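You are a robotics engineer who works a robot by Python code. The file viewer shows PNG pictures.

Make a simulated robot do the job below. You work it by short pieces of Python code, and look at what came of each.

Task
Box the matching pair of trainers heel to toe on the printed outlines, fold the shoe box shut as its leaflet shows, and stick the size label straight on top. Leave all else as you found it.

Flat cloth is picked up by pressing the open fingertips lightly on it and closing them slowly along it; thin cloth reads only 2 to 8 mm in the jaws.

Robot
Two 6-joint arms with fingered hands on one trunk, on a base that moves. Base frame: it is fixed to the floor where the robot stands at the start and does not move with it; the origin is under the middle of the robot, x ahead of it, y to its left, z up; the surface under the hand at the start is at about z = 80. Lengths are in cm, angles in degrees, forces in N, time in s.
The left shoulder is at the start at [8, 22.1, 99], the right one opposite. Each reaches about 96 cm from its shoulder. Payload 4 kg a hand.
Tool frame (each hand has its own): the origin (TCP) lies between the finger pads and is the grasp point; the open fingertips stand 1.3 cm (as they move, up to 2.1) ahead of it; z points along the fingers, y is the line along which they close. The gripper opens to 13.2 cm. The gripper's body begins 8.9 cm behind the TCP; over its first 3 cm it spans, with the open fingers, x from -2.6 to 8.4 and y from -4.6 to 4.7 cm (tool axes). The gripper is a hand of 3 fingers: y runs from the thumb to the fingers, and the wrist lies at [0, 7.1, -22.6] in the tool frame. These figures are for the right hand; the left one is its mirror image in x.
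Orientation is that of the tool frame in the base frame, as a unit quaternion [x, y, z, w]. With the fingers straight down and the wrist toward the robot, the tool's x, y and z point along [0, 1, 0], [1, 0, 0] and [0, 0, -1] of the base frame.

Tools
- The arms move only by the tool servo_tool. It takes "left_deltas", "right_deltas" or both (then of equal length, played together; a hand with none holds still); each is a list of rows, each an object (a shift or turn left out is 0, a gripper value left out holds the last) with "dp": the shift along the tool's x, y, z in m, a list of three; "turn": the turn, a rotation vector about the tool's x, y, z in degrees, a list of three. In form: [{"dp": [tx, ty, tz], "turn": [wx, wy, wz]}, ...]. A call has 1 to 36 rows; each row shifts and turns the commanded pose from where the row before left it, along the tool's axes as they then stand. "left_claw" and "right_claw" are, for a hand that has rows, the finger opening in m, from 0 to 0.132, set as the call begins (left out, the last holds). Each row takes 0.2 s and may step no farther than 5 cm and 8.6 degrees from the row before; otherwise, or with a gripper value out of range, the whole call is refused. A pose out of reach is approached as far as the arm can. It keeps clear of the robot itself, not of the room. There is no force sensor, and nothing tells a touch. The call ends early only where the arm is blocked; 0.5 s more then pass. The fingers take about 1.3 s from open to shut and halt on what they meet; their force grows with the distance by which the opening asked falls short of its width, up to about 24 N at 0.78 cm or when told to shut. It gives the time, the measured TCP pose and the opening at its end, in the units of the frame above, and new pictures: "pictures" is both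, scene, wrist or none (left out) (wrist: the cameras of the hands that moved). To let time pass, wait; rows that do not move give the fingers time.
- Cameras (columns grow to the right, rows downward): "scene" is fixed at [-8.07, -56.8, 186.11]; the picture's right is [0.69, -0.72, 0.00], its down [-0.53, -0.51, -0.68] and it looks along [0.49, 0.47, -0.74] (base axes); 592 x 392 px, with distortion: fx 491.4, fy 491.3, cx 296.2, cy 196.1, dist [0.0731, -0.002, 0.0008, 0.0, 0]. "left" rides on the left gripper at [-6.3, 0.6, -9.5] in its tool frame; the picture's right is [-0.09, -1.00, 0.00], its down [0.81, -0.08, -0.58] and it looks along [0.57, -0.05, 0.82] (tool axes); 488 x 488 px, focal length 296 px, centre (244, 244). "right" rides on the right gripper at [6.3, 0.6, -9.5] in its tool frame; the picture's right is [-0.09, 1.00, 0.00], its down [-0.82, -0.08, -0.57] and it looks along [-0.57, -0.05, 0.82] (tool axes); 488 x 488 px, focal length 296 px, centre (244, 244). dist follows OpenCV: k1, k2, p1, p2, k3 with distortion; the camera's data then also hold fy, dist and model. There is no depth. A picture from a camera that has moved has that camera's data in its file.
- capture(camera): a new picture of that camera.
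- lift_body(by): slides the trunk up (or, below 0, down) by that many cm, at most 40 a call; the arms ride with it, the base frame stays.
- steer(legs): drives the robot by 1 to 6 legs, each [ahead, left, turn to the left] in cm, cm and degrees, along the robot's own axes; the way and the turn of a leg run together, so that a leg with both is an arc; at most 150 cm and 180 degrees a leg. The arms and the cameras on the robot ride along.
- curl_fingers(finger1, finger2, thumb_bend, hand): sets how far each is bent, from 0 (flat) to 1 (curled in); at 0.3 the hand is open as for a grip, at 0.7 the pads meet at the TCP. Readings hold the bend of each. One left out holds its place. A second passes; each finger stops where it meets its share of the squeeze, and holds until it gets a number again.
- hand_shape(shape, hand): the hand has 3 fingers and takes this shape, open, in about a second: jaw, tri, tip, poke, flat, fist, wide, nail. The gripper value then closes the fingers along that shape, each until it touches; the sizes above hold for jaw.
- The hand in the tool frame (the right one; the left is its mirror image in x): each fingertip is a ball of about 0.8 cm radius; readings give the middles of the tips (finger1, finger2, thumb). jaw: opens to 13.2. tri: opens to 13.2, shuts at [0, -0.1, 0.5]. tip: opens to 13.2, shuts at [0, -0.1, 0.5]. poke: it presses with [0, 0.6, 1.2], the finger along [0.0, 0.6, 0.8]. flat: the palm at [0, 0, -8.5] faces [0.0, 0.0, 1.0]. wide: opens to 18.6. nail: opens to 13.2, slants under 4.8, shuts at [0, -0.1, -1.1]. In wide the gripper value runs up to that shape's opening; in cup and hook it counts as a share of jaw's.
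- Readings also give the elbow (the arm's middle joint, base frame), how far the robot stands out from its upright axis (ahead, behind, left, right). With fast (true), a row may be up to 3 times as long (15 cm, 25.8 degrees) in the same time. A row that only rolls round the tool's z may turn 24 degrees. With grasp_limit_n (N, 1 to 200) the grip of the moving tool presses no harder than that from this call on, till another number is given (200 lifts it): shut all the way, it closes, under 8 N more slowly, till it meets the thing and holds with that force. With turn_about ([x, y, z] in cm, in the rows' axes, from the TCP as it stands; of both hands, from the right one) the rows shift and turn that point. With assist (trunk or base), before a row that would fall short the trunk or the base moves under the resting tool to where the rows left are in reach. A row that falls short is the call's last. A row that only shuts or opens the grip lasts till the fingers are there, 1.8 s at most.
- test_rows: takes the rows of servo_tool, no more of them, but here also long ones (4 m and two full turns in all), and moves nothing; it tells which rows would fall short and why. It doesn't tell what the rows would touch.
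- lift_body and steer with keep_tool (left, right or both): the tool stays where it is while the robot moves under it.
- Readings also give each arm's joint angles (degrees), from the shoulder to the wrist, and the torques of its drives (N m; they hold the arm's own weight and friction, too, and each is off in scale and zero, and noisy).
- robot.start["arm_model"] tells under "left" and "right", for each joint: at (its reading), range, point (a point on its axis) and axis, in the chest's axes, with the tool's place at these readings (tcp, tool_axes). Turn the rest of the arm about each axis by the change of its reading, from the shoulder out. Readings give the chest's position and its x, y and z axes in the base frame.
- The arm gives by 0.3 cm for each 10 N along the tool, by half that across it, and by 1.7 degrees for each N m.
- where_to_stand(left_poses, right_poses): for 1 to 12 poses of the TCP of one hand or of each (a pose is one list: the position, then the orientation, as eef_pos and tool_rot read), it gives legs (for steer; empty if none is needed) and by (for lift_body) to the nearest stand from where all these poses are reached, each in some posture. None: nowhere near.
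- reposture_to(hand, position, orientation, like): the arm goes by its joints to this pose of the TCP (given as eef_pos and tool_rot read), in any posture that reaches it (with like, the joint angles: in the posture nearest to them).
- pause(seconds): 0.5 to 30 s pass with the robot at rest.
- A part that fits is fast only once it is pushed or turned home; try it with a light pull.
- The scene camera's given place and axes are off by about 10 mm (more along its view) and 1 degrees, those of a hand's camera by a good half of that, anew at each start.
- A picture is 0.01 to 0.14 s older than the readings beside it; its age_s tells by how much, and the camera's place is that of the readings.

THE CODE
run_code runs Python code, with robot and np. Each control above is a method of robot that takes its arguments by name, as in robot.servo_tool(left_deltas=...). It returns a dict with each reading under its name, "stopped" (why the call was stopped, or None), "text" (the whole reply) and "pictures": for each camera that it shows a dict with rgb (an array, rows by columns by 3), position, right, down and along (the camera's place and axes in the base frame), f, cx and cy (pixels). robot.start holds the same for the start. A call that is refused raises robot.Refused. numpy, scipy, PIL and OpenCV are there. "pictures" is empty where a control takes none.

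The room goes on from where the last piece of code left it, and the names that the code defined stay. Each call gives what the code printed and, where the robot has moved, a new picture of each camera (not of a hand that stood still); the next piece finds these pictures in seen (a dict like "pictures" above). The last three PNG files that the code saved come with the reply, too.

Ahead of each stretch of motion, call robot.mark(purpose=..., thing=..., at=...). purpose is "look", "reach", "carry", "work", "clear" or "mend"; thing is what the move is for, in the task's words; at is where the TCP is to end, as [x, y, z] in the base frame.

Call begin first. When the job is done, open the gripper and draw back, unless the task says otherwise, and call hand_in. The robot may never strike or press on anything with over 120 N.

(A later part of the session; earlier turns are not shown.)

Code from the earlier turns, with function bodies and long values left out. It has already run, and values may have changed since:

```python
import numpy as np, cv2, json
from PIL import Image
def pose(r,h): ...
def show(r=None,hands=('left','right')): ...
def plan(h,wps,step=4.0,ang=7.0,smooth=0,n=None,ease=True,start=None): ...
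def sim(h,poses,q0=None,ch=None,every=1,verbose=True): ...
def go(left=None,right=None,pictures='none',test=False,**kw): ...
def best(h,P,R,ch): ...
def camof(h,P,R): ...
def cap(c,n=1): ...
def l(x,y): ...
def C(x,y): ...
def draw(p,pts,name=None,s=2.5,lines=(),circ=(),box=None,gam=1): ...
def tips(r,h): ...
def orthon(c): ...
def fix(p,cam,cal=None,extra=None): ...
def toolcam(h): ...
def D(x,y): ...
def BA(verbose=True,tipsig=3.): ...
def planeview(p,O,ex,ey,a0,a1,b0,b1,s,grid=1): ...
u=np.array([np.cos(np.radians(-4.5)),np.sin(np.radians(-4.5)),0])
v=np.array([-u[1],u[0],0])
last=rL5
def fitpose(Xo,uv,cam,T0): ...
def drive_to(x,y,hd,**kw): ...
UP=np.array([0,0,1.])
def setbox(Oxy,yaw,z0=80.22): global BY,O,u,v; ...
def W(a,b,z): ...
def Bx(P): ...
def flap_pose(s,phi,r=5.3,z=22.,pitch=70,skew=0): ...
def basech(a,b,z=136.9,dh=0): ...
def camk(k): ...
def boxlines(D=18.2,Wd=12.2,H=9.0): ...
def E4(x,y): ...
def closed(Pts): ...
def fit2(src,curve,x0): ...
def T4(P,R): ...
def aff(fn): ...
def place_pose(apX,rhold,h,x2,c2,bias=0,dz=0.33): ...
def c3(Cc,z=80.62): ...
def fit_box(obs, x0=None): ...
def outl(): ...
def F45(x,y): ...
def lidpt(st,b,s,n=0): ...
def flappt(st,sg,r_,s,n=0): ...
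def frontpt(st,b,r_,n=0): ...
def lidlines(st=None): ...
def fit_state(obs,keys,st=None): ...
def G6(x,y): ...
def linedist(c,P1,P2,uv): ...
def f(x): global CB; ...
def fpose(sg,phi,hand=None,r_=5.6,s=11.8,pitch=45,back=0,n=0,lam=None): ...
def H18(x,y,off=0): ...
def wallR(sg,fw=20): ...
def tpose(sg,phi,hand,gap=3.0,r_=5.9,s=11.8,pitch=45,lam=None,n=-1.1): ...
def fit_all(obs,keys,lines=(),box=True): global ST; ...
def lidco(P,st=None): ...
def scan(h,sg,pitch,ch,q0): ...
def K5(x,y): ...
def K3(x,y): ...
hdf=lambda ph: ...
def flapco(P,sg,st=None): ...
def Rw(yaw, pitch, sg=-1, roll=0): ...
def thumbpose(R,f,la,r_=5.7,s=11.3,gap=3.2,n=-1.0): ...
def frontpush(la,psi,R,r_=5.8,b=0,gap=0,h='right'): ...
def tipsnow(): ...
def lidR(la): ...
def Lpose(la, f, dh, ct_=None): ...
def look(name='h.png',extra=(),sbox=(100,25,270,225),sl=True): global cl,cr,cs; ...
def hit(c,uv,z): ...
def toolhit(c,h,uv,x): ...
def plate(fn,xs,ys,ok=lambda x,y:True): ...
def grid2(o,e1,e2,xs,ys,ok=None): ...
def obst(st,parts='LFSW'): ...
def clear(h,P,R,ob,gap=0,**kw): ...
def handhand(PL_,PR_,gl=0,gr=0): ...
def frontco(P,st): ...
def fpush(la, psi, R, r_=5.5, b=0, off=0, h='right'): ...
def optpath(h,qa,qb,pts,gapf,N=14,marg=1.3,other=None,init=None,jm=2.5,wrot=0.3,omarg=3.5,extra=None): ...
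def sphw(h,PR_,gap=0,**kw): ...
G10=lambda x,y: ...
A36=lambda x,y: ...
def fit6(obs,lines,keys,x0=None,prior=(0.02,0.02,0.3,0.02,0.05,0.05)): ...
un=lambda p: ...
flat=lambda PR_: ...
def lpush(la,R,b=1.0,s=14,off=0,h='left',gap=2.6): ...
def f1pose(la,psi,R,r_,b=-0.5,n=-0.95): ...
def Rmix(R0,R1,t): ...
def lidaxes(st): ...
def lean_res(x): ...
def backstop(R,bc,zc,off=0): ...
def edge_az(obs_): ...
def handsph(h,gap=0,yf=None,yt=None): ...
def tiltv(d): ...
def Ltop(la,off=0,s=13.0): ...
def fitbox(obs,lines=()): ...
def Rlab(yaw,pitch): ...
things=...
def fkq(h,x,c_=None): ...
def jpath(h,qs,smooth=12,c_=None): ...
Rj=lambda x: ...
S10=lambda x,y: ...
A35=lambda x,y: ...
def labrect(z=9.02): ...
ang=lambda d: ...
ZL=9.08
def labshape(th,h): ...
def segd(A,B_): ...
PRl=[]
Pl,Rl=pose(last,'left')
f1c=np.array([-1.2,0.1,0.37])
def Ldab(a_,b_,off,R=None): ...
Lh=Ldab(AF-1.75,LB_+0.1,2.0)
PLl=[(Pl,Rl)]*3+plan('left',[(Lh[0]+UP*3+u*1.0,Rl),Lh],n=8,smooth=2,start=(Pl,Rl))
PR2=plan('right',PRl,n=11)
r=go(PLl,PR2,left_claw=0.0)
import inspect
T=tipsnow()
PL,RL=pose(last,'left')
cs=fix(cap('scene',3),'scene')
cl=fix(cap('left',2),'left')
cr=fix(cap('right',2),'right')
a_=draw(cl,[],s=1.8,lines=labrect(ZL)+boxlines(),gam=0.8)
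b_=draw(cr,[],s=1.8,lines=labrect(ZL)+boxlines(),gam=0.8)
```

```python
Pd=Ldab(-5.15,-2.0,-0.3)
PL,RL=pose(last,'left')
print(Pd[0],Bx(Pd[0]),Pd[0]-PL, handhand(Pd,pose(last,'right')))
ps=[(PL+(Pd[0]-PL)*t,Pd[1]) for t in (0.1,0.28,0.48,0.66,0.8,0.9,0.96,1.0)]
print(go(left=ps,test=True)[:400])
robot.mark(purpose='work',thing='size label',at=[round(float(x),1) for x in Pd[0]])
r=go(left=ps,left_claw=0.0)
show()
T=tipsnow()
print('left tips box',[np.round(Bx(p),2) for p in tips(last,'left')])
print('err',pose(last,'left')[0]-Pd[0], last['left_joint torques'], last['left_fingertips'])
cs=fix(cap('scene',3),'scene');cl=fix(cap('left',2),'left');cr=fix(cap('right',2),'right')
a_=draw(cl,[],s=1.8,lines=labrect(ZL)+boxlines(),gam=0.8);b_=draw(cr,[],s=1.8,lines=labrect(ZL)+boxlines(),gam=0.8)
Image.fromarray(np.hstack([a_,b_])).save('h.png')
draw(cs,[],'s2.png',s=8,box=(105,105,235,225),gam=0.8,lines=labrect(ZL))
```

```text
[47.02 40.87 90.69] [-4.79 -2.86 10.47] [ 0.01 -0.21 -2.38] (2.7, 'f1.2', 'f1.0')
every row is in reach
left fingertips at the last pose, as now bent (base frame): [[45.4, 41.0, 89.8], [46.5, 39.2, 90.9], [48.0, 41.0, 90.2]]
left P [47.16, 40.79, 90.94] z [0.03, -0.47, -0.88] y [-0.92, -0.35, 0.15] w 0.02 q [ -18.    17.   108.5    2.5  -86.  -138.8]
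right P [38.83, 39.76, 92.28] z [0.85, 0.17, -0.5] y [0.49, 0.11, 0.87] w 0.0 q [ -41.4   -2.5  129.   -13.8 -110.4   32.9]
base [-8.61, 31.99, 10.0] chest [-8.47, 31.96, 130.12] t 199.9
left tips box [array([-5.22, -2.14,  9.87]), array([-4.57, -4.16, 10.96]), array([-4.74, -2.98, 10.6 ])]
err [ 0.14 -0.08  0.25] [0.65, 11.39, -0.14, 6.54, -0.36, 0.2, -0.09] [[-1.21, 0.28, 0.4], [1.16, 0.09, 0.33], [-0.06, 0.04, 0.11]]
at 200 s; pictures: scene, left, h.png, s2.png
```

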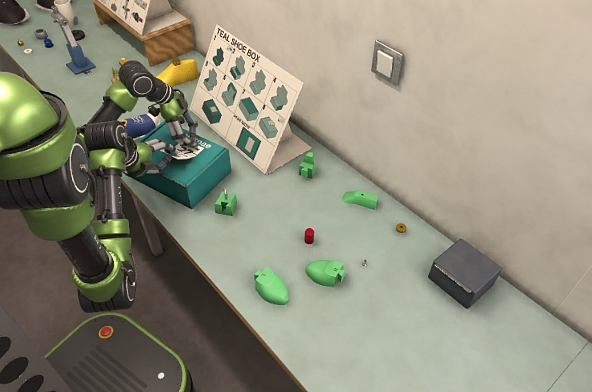

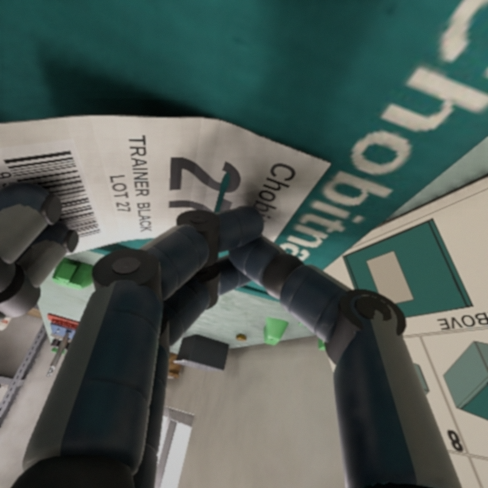

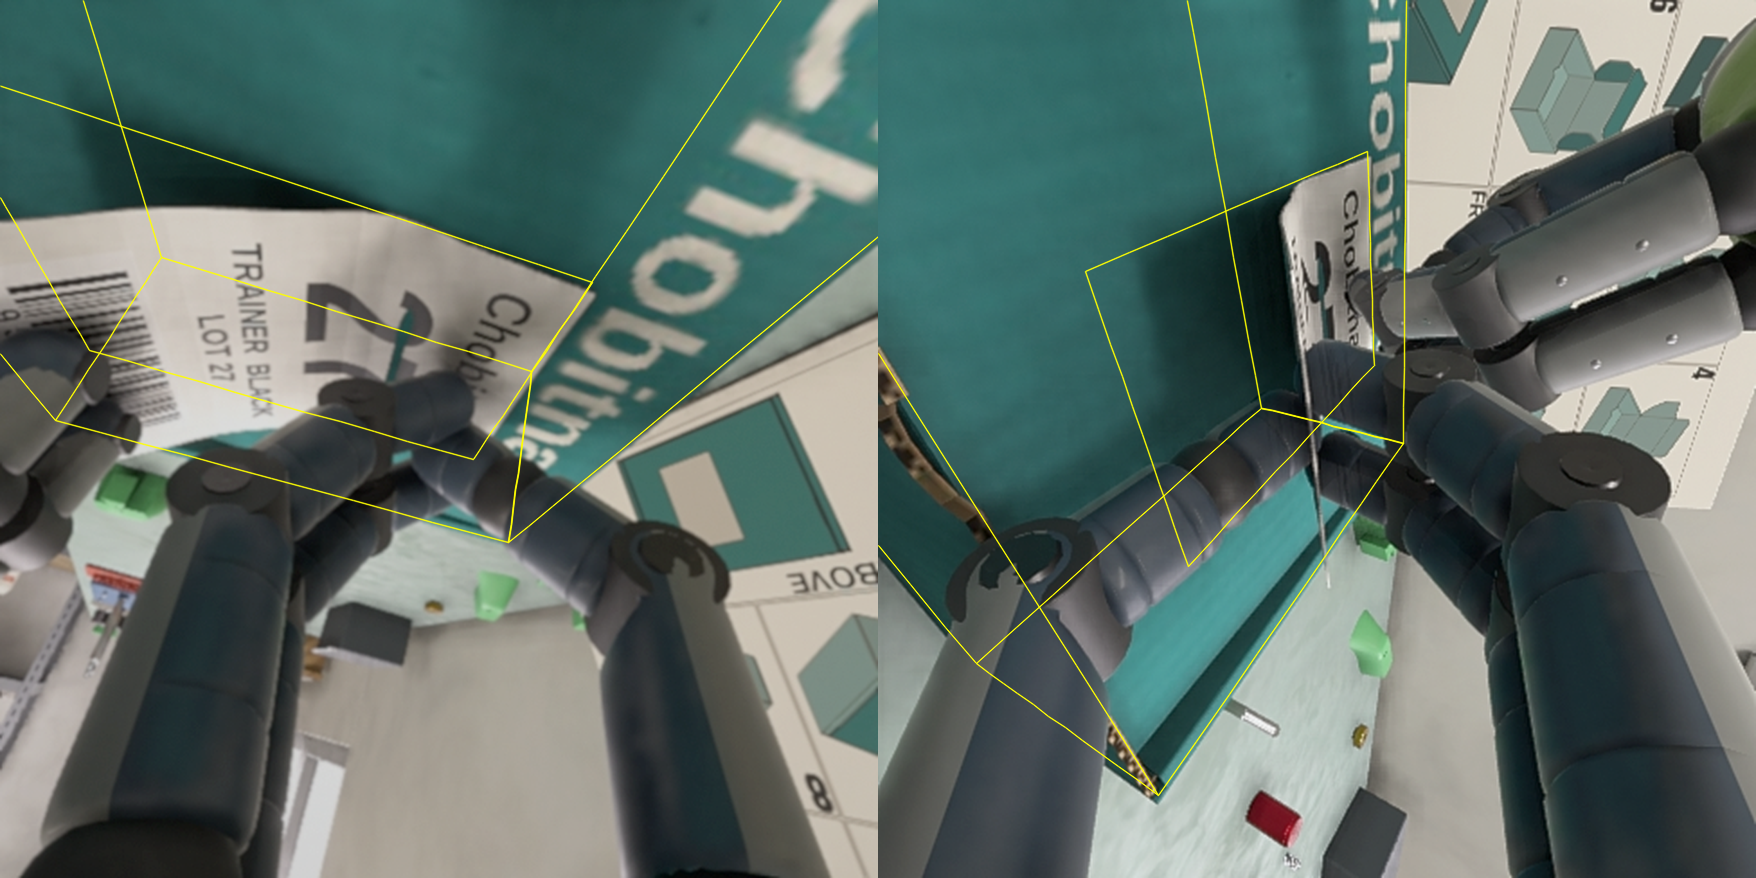

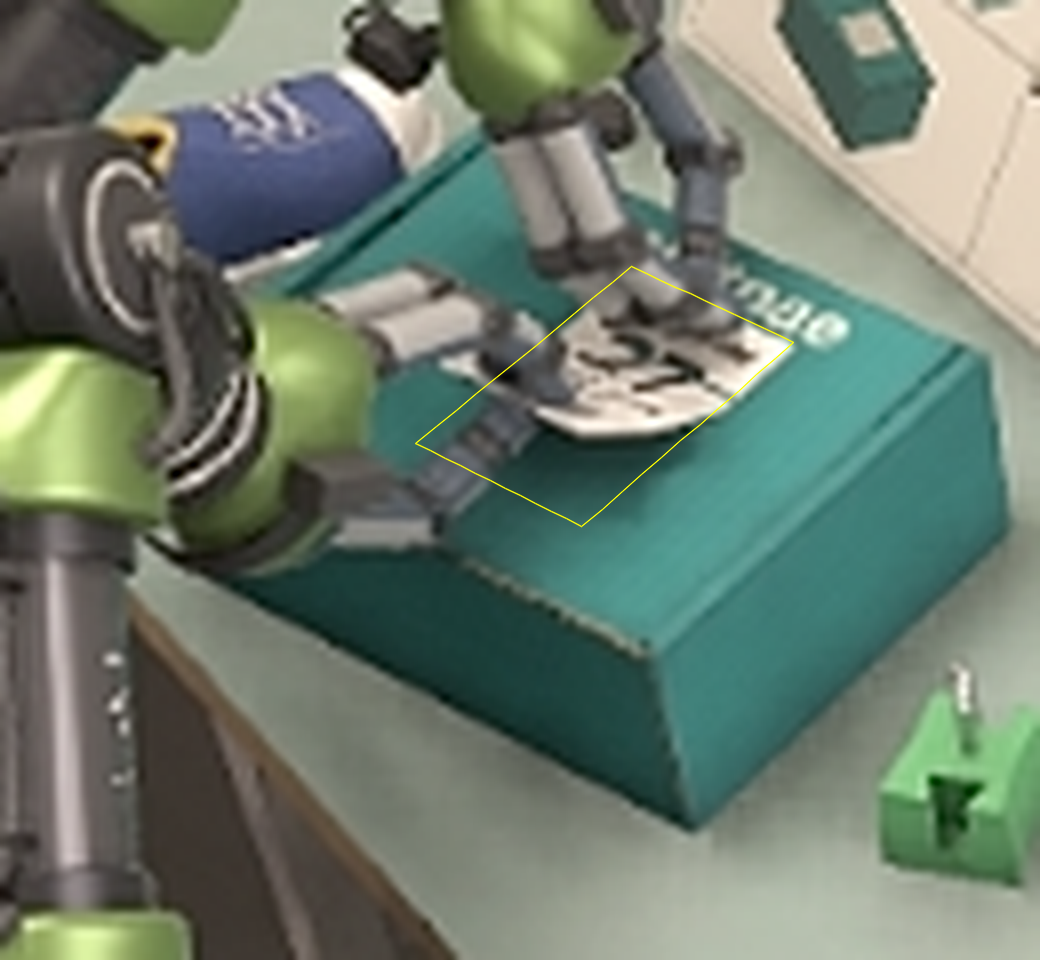

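```python
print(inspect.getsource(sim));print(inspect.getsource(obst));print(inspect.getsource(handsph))
PR,RR=pose(last,'right');print(Bx(PR))
print(np.round(RR-Rlab(BY,30),2))
for end,yaw,pit in [((-18,-18,23),BY+5,40),((-16,-22,24),BY,45),((-15,-25,25),BY-5,45),((-18,-14,22),BY+10,35)]:
    wps=[(PR+0.3*UP+0.1*u,RR),(PR+0.45*UP-4.5*u,RR),(W(-19,-5,15),Rmix(RR,Rlab(yaw,pit),0.25)),(W(*end),Rlab(yaw,pit))]
    ps=plan('right',wps,step=2.5,ang=5,smooth=0)
    print(end,len(ps),go(right=ps,test=True)[:300])
    try: print(sim('right',ps))
    except Exception as e: print(e)
```

```text
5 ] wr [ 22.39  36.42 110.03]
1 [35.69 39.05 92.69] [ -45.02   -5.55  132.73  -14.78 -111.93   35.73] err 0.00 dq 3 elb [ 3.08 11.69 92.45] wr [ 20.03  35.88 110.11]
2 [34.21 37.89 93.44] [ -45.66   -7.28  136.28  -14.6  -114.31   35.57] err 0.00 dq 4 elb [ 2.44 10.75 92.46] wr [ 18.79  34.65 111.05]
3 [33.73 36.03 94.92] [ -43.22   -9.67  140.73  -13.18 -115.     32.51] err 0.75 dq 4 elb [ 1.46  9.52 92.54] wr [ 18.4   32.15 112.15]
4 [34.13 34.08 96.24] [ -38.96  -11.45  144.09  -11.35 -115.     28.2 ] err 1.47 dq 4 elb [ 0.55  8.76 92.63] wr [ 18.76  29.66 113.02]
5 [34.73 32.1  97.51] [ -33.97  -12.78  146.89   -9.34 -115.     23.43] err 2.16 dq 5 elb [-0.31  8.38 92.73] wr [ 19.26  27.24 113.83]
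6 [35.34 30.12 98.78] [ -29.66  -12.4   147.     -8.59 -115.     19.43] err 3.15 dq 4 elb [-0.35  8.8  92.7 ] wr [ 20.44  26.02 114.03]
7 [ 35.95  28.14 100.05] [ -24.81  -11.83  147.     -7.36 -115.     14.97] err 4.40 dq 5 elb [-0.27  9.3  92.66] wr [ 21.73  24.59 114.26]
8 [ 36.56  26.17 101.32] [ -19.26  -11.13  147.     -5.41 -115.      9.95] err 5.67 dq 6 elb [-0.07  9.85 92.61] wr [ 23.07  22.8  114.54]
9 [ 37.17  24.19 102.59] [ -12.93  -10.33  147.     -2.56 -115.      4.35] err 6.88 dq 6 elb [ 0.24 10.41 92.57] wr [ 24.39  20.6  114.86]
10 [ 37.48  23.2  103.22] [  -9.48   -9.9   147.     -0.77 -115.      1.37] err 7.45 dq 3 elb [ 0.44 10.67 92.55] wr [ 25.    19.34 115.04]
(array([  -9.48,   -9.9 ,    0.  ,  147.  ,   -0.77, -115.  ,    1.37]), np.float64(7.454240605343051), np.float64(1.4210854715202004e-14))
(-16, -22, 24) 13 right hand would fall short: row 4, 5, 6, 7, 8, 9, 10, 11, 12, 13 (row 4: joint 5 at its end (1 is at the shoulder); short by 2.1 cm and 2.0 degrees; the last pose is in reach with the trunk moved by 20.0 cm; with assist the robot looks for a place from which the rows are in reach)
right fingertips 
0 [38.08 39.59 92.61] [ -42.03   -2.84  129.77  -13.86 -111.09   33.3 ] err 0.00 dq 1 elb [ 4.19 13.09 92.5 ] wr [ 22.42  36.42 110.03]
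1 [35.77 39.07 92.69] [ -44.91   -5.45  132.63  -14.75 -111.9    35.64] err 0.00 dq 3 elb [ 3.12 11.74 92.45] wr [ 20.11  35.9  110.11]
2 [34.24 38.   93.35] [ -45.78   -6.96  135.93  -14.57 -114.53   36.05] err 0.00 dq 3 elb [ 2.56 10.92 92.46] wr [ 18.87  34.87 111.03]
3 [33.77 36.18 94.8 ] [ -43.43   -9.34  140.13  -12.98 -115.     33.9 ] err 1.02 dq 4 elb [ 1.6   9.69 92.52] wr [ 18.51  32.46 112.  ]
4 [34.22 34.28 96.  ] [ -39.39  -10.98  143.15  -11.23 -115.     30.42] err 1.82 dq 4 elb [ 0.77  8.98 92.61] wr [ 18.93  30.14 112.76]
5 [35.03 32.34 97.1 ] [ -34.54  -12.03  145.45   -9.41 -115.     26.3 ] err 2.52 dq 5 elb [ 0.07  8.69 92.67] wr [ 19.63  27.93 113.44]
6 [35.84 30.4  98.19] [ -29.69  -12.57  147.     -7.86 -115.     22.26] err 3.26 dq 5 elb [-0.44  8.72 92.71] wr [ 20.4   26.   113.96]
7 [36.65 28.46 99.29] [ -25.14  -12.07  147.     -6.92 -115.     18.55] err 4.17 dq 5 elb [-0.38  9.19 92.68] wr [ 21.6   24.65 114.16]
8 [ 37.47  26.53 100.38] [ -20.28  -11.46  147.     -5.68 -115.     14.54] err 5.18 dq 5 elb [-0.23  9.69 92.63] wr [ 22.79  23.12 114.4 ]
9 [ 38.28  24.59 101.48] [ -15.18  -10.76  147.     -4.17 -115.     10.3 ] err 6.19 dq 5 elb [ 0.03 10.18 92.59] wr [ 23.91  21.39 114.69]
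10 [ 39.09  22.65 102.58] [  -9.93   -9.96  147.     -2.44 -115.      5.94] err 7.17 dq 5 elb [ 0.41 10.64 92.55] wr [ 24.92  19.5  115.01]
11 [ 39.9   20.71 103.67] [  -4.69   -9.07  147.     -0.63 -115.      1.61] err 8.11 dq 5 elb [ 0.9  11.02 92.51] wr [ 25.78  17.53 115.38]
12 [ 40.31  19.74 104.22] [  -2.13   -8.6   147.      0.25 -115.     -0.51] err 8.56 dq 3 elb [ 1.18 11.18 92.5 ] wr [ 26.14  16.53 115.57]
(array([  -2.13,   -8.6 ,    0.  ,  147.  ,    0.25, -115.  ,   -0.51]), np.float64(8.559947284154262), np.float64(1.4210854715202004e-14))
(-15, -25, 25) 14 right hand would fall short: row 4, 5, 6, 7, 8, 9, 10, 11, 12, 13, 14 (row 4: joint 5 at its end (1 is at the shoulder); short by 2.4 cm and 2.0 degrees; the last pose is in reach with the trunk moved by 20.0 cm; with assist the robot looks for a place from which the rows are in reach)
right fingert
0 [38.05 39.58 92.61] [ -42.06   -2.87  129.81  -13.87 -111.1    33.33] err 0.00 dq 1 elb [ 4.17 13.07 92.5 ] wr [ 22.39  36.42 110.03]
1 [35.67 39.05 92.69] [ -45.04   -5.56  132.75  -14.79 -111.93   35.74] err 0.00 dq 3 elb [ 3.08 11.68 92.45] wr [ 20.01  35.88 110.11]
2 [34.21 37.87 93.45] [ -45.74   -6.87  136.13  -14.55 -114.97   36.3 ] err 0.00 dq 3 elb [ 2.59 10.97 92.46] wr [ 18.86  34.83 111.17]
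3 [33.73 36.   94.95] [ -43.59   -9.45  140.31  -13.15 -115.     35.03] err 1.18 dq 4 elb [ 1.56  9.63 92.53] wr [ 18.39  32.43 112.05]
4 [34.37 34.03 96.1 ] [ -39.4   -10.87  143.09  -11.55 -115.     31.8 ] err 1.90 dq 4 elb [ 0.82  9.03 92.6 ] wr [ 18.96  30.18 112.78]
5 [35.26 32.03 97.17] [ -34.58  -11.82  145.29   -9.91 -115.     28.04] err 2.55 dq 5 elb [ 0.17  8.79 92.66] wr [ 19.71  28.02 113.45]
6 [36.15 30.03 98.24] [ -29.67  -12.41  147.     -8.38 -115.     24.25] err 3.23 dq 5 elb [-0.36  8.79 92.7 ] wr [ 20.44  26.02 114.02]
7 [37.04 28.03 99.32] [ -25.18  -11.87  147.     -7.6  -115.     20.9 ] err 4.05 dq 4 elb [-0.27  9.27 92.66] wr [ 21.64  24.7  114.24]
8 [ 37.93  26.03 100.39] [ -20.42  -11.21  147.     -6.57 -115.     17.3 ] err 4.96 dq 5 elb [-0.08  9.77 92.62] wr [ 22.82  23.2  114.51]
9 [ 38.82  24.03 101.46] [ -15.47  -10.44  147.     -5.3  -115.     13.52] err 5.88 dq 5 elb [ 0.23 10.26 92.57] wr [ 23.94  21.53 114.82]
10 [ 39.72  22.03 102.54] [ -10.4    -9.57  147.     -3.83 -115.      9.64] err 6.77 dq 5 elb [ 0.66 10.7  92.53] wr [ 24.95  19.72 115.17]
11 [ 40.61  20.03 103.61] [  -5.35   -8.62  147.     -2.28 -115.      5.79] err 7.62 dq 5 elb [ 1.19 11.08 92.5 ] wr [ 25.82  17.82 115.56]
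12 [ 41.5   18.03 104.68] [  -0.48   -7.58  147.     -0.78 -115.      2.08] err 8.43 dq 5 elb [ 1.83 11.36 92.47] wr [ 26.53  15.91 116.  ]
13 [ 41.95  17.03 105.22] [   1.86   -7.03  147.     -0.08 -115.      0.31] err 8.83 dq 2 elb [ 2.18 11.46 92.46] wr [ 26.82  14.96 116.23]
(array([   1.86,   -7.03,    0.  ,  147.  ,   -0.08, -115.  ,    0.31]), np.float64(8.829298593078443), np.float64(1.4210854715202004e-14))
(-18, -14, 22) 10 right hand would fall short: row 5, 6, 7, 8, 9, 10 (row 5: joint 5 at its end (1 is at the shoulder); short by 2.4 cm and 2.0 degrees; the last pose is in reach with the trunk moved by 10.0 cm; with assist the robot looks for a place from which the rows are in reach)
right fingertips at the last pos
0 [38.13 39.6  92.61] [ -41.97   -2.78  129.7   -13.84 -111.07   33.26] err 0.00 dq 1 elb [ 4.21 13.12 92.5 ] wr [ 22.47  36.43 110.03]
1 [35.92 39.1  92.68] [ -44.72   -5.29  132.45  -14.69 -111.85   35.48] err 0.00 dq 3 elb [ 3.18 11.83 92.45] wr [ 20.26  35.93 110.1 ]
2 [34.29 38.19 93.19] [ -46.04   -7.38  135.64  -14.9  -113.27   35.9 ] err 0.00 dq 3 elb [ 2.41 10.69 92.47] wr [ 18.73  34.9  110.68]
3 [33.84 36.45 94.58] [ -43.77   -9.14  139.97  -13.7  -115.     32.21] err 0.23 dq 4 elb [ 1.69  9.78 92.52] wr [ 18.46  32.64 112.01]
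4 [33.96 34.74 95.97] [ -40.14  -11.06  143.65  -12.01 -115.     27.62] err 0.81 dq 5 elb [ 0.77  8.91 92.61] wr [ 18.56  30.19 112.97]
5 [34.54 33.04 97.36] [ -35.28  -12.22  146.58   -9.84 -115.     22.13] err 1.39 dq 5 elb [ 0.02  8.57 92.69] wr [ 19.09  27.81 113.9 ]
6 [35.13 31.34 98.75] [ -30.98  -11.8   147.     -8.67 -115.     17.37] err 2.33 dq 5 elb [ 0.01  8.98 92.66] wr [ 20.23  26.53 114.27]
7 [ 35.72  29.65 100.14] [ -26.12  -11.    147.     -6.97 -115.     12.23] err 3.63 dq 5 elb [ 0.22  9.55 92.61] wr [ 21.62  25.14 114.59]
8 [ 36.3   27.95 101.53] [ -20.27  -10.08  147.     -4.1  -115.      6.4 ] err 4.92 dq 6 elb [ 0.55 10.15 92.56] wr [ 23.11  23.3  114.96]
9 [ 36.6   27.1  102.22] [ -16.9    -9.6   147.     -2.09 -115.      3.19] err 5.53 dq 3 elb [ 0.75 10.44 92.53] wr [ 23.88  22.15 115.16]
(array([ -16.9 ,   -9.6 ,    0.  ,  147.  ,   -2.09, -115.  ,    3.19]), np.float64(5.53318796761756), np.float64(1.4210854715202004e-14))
at 200 s; pictures: scene
```

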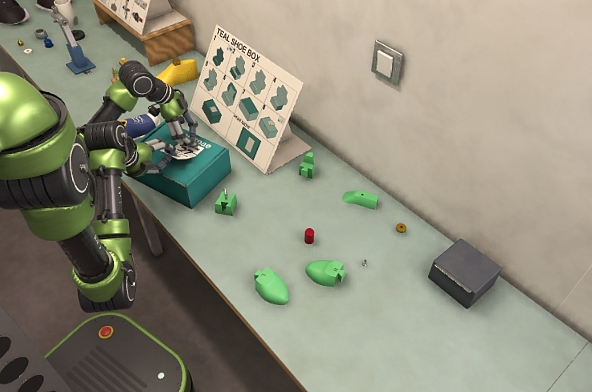

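```python
import io,contextlib
def quiet(f,*a,**k):
    with contextlib.redirect_stdout(io.StringIO()): return f(*a,**k)
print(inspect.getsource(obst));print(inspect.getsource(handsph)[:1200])
for end,yaw,pit in [((-15,-20,21),BY,15),((-14,-22,22),BY-5,15),((-16,-16,20),BY+5,15),((-13,-25,22),BY-10,15),((-15,-20,21),BY,8),((-12,-26,23),BY-10,10)]:
    R1=Rlab(yaw,pit)
    wps=[(PR+0.3*UP+0.1*u,RR),(PR+0.45*UP-4.3*u,RR),(W(-18.2,-4.5,14.8),Rmix(RR,R1,0.3)),(W(*end),R1)]
    ps=plan('right',wps,step=2.5,ang=5,smooth=0)
    q,e,_=quiet(sim,'right',ps)
    print(end,yaw,pit,np.round(W(*end),1),len(ps),np.round(q,0),round(e,2),go(right=ps,test=True)[:200].split('\n')[0])
```

```text
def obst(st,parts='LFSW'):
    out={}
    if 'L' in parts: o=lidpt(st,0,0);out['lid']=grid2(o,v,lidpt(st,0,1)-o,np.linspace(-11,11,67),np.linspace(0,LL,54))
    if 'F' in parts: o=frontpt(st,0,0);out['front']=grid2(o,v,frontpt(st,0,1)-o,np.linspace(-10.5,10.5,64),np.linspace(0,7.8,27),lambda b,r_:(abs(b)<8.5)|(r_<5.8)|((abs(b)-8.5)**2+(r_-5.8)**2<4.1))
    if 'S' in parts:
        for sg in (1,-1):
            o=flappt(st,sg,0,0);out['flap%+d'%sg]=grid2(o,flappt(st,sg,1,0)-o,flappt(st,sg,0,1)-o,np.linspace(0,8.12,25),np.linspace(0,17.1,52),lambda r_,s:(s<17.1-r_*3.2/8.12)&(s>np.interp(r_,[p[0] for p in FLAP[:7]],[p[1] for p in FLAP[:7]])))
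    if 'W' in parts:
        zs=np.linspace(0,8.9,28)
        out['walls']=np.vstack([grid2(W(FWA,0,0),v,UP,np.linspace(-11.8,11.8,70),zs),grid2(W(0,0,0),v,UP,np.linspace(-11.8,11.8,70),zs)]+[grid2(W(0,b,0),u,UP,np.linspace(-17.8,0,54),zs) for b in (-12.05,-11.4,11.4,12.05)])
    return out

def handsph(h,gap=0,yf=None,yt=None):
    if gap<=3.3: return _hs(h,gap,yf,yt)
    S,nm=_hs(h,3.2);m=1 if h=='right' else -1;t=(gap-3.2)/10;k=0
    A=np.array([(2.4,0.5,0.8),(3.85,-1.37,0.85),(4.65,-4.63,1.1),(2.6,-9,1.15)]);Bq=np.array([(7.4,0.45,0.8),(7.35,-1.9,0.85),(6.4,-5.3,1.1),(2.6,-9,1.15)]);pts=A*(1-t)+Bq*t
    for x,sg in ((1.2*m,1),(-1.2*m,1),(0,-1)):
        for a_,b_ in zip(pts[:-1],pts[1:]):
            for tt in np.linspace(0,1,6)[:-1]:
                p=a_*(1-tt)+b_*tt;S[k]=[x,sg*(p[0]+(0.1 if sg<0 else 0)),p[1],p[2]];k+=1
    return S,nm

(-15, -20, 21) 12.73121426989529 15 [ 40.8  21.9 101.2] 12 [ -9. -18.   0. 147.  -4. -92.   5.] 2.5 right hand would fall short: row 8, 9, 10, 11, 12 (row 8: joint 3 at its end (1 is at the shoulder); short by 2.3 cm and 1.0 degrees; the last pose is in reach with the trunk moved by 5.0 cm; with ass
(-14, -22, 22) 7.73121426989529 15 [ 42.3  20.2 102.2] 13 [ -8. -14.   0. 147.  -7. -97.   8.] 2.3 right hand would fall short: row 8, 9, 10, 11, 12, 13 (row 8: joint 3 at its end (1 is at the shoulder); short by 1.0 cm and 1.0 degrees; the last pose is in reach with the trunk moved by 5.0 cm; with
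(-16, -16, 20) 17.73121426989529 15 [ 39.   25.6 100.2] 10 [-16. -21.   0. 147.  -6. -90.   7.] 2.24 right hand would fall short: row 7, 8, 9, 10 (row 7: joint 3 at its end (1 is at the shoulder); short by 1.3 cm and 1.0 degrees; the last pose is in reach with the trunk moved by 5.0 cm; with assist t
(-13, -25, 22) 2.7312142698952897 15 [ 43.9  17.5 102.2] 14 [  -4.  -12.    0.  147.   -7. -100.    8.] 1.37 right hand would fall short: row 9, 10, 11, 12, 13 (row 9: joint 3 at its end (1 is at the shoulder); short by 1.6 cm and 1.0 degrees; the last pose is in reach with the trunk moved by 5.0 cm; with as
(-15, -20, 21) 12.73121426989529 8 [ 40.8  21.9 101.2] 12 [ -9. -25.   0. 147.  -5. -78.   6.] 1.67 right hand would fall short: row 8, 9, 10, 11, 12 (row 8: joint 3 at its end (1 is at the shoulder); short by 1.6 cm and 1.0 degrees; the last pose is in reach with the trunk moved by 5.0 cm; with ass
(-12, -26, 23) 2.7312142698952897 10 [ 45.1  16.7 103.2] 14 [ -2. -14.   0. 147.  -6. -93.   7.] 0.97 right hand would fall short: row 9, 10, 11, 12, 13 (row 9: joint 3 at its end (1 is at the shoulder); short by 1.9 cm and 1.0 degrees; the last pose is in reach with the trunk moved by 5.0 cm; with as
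at 200 s; pictures: scene
```

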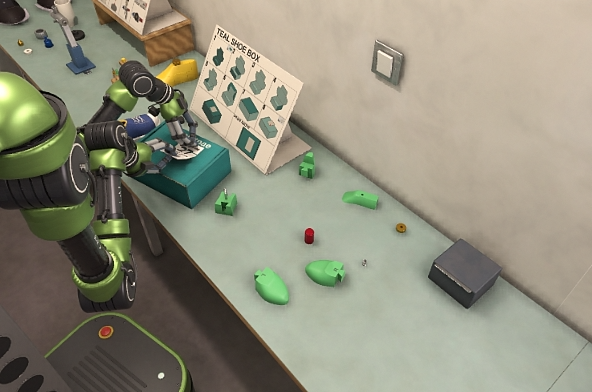

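```python
for mid,end,yaw,pit in [((-16.8,-7,15),(-8,-28,20),BY-10,15),((-16.8,-7,15),(-9,-26,19.5),BY-10,15),((-17,-7,14.5),(-10,-25,19),BY-5,12),((-17,-7,14.5),(-8,-28,20),BY-15,12)]:
    R1=Rlab(yaw,pit)
    wps=[(PR+0.3*UP+0.1*u,RR),(PR+0.45*UP-4.2*u,RR),(W(*mid),Rmix(RR,R1,0.3)),(W(*end),R1)]
    ps=plan('right',wps,step=2.5,ang=5,smooth=0)
    q,e,_=quiet(sim,'right',ps)
    print(end,yaw,pit,np.round(W(*end),1),len(ps),np.round(q,0),round(e,2),go(right=ps,test=True)[:200].split('\n')[0])
sim('right',ps)
print(things if not callable(things) else 'callable', )
```

```text
(-8, -28, 20) 2.7312142698952897 15 [ 49.4  15.6 100.2] 15 [  3.  -7.   0. 140.  -2. -98.   3.] 0.0 every row is in reach
(-9, -26, 19.5) 2.7312142698952897 15 [48.  17.4 99.7] 14 [ -1. -10.   0. 141.  -5. -97.   6.] 0.0 every row is in reach
(-10, -25, 19) 7.73121426989529 12 [46.8 18.1 99.2] 13 [  1. -14.   0. 142.  -1. -90.   1.] 0.0 every row is in reach
(-8, -28, 20) -2.2687857301047103 12 [ 49.4  15.6 100.2] 15 [ -1.  -9.   0. 139.  -8. -93.  10.] 0.0 every row is in reach
0 [38.07 39.59 92.61] [ -42.03   -2.84  129.78  -13.86 -111.09   33.31] err 0.00 dq 1 elb [ 4.19 13.09 92.5 ] wr [ 22.42  36.42 110.03]
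1 [35.75 39.06 92.69] [ -44.94   -5.47  132.66  -14.76 -111.92   35.65] err 0.00 dq 3 elb [ 3.11 11.73 92.45] wr [ 20.09  35.9  110.12]
2 [35.06 37.64 93.24] [ -45.49   -7.81  135.26  -16.26 -111.47   36.51] err 0.00 dq 3 elb [ 2.24 10.46 92.48] wr [ 18.93  34.72 110.27]
3 [35.65 35.51 94.14] [ -43.86   -9.96  137.61  -18.06 -109.85   36.01] err 0.00 dq 2 elb [ 1.38  9.35 92.55] wr [ 18.72  33.07 110.45]
4 [36.52 33.48 94.92] [ -41.27  -11.64  139.42  -19.03 -108.09   34.73] err 0.00 dq 3 elb [ 0.58  8.56 92.65] wr [ 18.96  31.45 110.61]
5 [37.88 31.6  95.48] [ -37.2   -12.43  140.4   -18.63 -106.43   32.02] err 0.00 dq 4 elb [ 0.03  8.37 92.7 ] wr [ 19.94  29.84 110.77]
6 [39.24 29.72 96.04] [ -32.94  -12.98  141.16  -18.   -104.71   29.25] err 0.00 dq 4 elb [-0.47  8.35 92.75] wr [ 20.93  28.24 110.92]
7 [40.6  27.85 96.59] [ -28.55  -13.29  141.7   -17.14 -102.98   26.44] err 0.00 dq 4 elb [-0.86  8.5  92.77] wr [ 21.94  26.65 111.06]
8 [41.96 25.97 97.15] [ -24.09  -13.34  142.    -16.08 -101.27   23.62] err 0.00 dq 4 elb [-1.11  8.79 92.78] wr [ 22.97  25.07 111.2 ]
9 [43.32 24.09 97.71] [-19.6  -13.12 142.07 -14.83 -99.62  20.84] err 0.00 dq 4 elb [-1.19  9.2  92.76] wr [ 24.01  23.49 111.33]
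10 [44.68 22.22 98.27] [-15.16 -12.63 141.9  -13.43 -98.04  18.14] err 0.00 dq 4 elb [-1.08  9.66 92.72] wr [ 25.06  21.91 111.45]
11 [46.04 20.34 98.83] [-10.82 -11.89 141.5  -11.92 -96.55  15.55] err 0.00 dq 4 elb [-0.76 10.15 92.66] wr [ 26.13  20.35 111.57]
12 [47.4  18.46 99.38] [ -6.64 -10.91 140.86 -10.35 -95.15  13.13] err 0.00 dq 4 elb [-0.23 10.61 92.6 ] wr [ 27.21  18.79 111.68]
13 [48.76 16.59 99.94] [ -2.66  -9.72 140.    -8.74 -93.83  10.89] err 0.00 dq 4 elb [ 0.47 11.01 92.54] wr [ 28.31  17.23 111.78]
14 [ 49.44  15.65 100.22] [ -0.75  -9.05 139.49  -7.93 -93.19   9.85] err 0.00 dq 2 elb [ 0.89 11.17 92.51] wr [ 28.86  16.46 111.83]
[[ 40.5  17.5  88.5]
 [ 40.5  20.   88.5]
 [ 40.5  22.5  88.5]
 [ 43.   17.5  88.5]
 [ 43.   20.   88.5]
 [ 43.   22.5  88.5]
 [ 45.5  17.5  88.5]
 [ 45.5  20.   88.5]
 [ 45.5  22.5  88.5]
 [ 30.  -10.   86. ]
 [ 30.   -5.   86. ]
 [ 30.    0.   86. ]
 [ 35.  -10.   86. ]
 [ 35.   -5.   86. ]
 [ 35.    0.   86. ]
 [ 40.  -10.   86. ]
 [ 40.   -5.   86. ]
 [ 40.    0.   86. ]
 [ 41.  -19.   86. ]
 [ 41.  -14.   86. ]
 [ 41.   -9.   86. ]
 [ 46.  -19.   86. ]
 [ 46.  -14.   86. ]
 [ 46.   -9.   86. ]
 [ 51.  -19.   86. ]
 [ 51.  -14.   86. ]
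 [ 51.   -9.   86. ]
 [ 50.5  -3.5  85. ]
 [ 50.5  -2.   85. ]
 [ 50.5  -0.5  85. ]
 [ 52.   -3.5  85. ]
 [ 52.   -2.   85. ]
 [ 52.   -0.5  85. ]
 [ 53.5  -3.5  85. ]
 [ 53.5  -2.   85. ]
 [ 53.5  -0.5  85. ]
 [ 55.  -20.   83. ]
 [ 55.  -19.   83. ]
 [ 55.  -18.   83. ]
 [ 56.  -20.   83. ]
 [ 56.  -19.   83. ]
 [ 56.  -18.   83. ]
 [ 57.  -20.   83. ]
 [ 57.  -19.   83. ]
 [ 57.  -18.   83. ]]
at 200 s; pictures: scene
```

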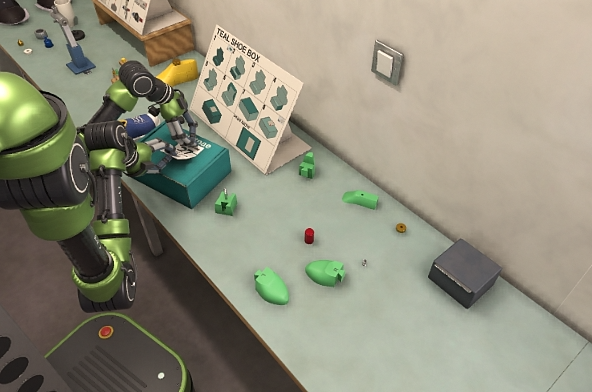

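```python
lidg={'lid':grid2(W(0,0,ZL),u,v,np.linspace(-18.2,0,60),np.linspace(-12.2,12.2,80))}
print('now',clear('right',PR,RR,lidg,0),'open',clear('right',PR+0.3*UP+0.1*u,RR,lidg,1.2),'back',clear('right',PR+0.45*UP-4.2*u,RR,lidg,1.2))
offs=[(0.05,0.15),(0.1,0.3),(0.1,0.3),(-0.2,0.35),(-0.9,0.4),(-1.8,0.45),(-2.7,0.45),(-3.6,0.45),(-4.2,0.45)]
ps=[(PR+a*u+z*UP,RR) for a,z in offs]
t=go(right=ps,test=True);print(t[:200])
assert t.startswith('every row')
robot.mark(purpose='clear',thing='size label',at=[round(float(x),1) for x in ps[-1][0]])
r=go(right=ps,right_claw=0.007)
show()
print('right tips box',[np.round(Bx(p),2) for p in tips(last,'right')])
cs=fix(cap('scene',3),'scene');cl=fix(cap('left',2),'left');cr=fix(cap('right',2),'right')
a_=draw(cl,[],s=1.8,lines=labrect(ZL)+boxlines(),gam=0.8);b_=draw(cr,[],s=1.8,lines=labrect(ZL)+boxlines(),gam=0.8)
Image.fromarray(np.hstack([a_,b_])).save('h.png')
draw(cs,[],'s2.png',s=8,box=(105,105,235,225),gam=0.8,lines=labrect(ZL))
```

```text
now {'lid': (0.61, 'th.2')} open {'lid': (0.21, 'th.1')} back {'lid': (0.74, 'th.0')}
every row is in reach
right fingertips at the last pose, as now bent (base frame): [[35.2, 40.2, 93.2], [35.6, 37.8, 93.2], [34.6, 38.8, 92.2]]
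left P [46.98, 40.86, 90.95] z [0.03, -0.47, -0.88] y [-0.92, -0.35, 0.15] w 0.02 q [ -18.    17.   108.4    2.4  -86.  -138.8]
right P [34.71, 38.87, 92.95] z [0.85, 0.18, -0.5] y [0.49, 0.11, 0.87] w 0.53 q [ -46.8   -6.7  134.5  -15.5 -112.6   36.9]
base [-8.61, 31.99, 10.1] chest [-8.51, 31.98, 129.99] t 202.1
right tips box [array([-16.39,  -0.91,  13.36]), array([-16.25,  -3.31,  13.45]), array([-17.45,  -2.11,  11.76])]
at 202 s; pictures: scene, right, h.png, s2.png
```

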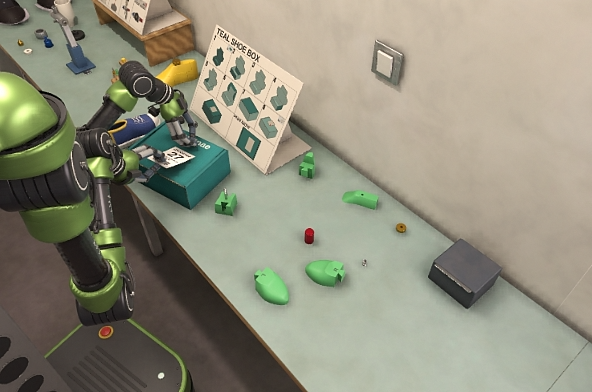

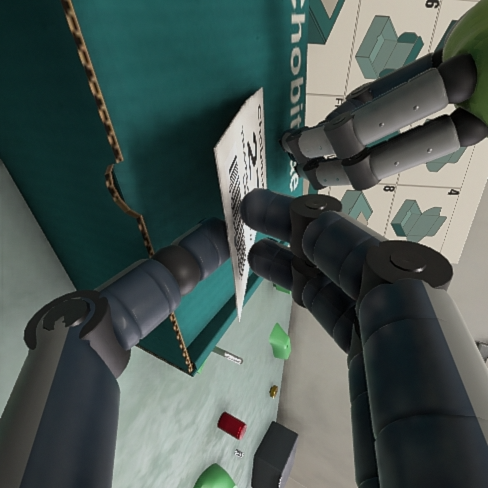

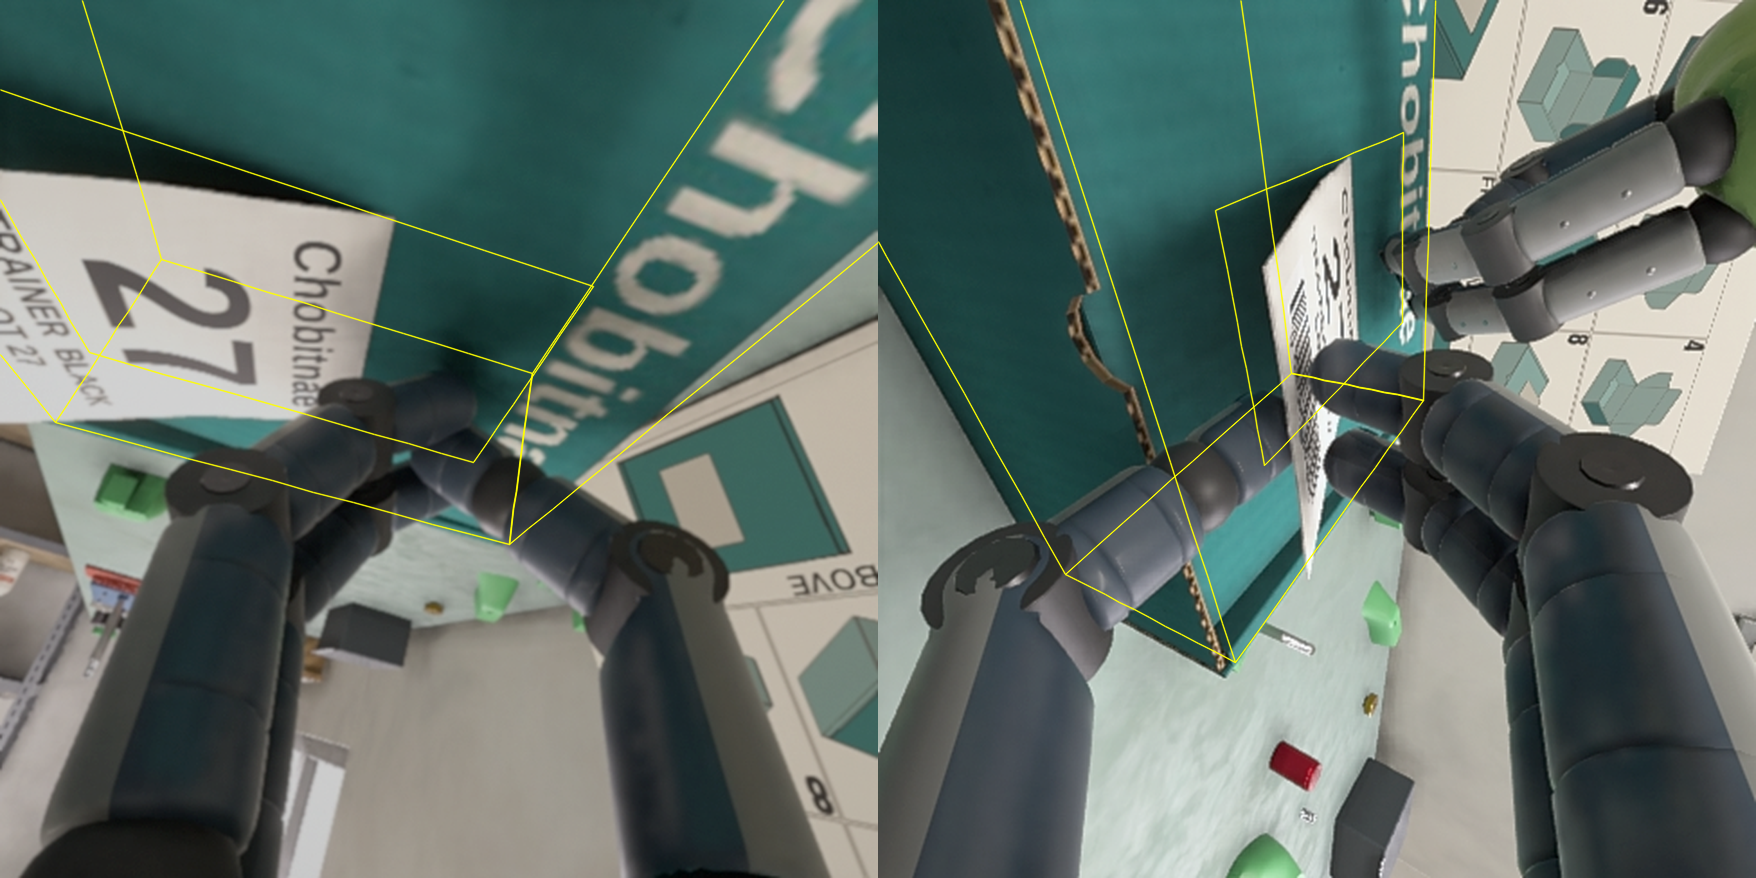

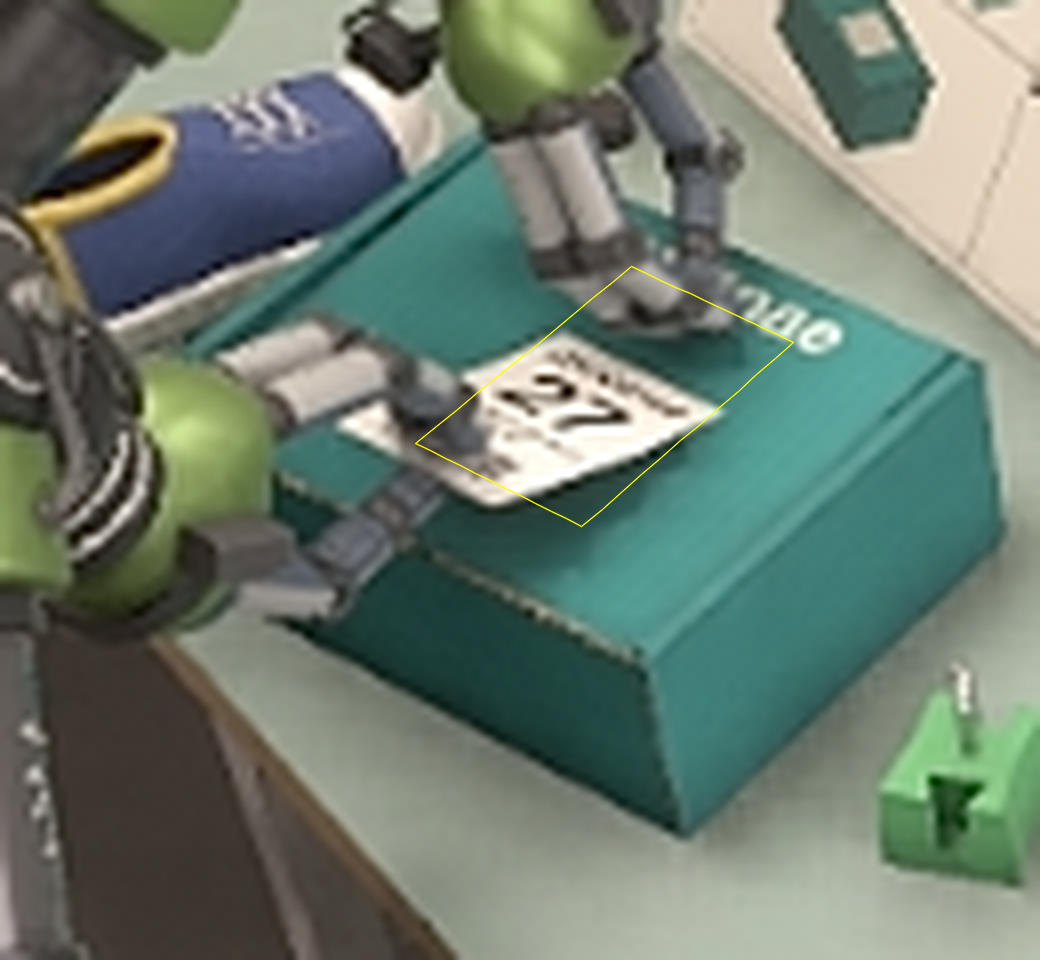

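```python
T=tipsnow()
PR,RR=pose(last,'right')
print('right tips tool now',np.round((T['right']-PR)@RR,2),'at end of call',last['right_fingertips'],last['right_bend'])
print(last['left_joint torques'],last['right_joint torques'],last['left_fingertips'])
cr=fix(cap('right',4),'right');cl=fix(cap('left',3),'left');cs=fix(cap('scene',4),'scene')
draw(cr,[],'z1.png',s=5,box=(130,70,350,330),gam=0.6,circ=[(p,0.8) for p in tips(last,'right')])
draw(cl,[],'z2.png',s=4,box=(0,60,300,320),gam=0.7)
draw(cs,[],'z3.png',s=16,box=(130,130,205,190),gam=0.8)
```

```text
right tips tool now [[ 1.18  0.82  0.51]
 [-1.18  0.91  0.48]
 [-0.02 -1.11  0.38]] at end of call [[1.21, 0.97, 0.41], [-1.19, 1.12, 0.52], [0.0, -0.94, 0.31]] [0.69, 0.68, 0.69]
[0.02, 13.43, -0.16, 6.74, -0.08, 0.21, 0.07] [-0.31, 5.38, -1.23, 7.73, -0.14, 0.31, -0.07] [[-1.21, 0.28, 0.4], [1.16, 0.09, 0.33], [-0.06, 0.04, 0.11]]
at 202 s; pictures: scene, z1.png, z2.png, z3.png
```

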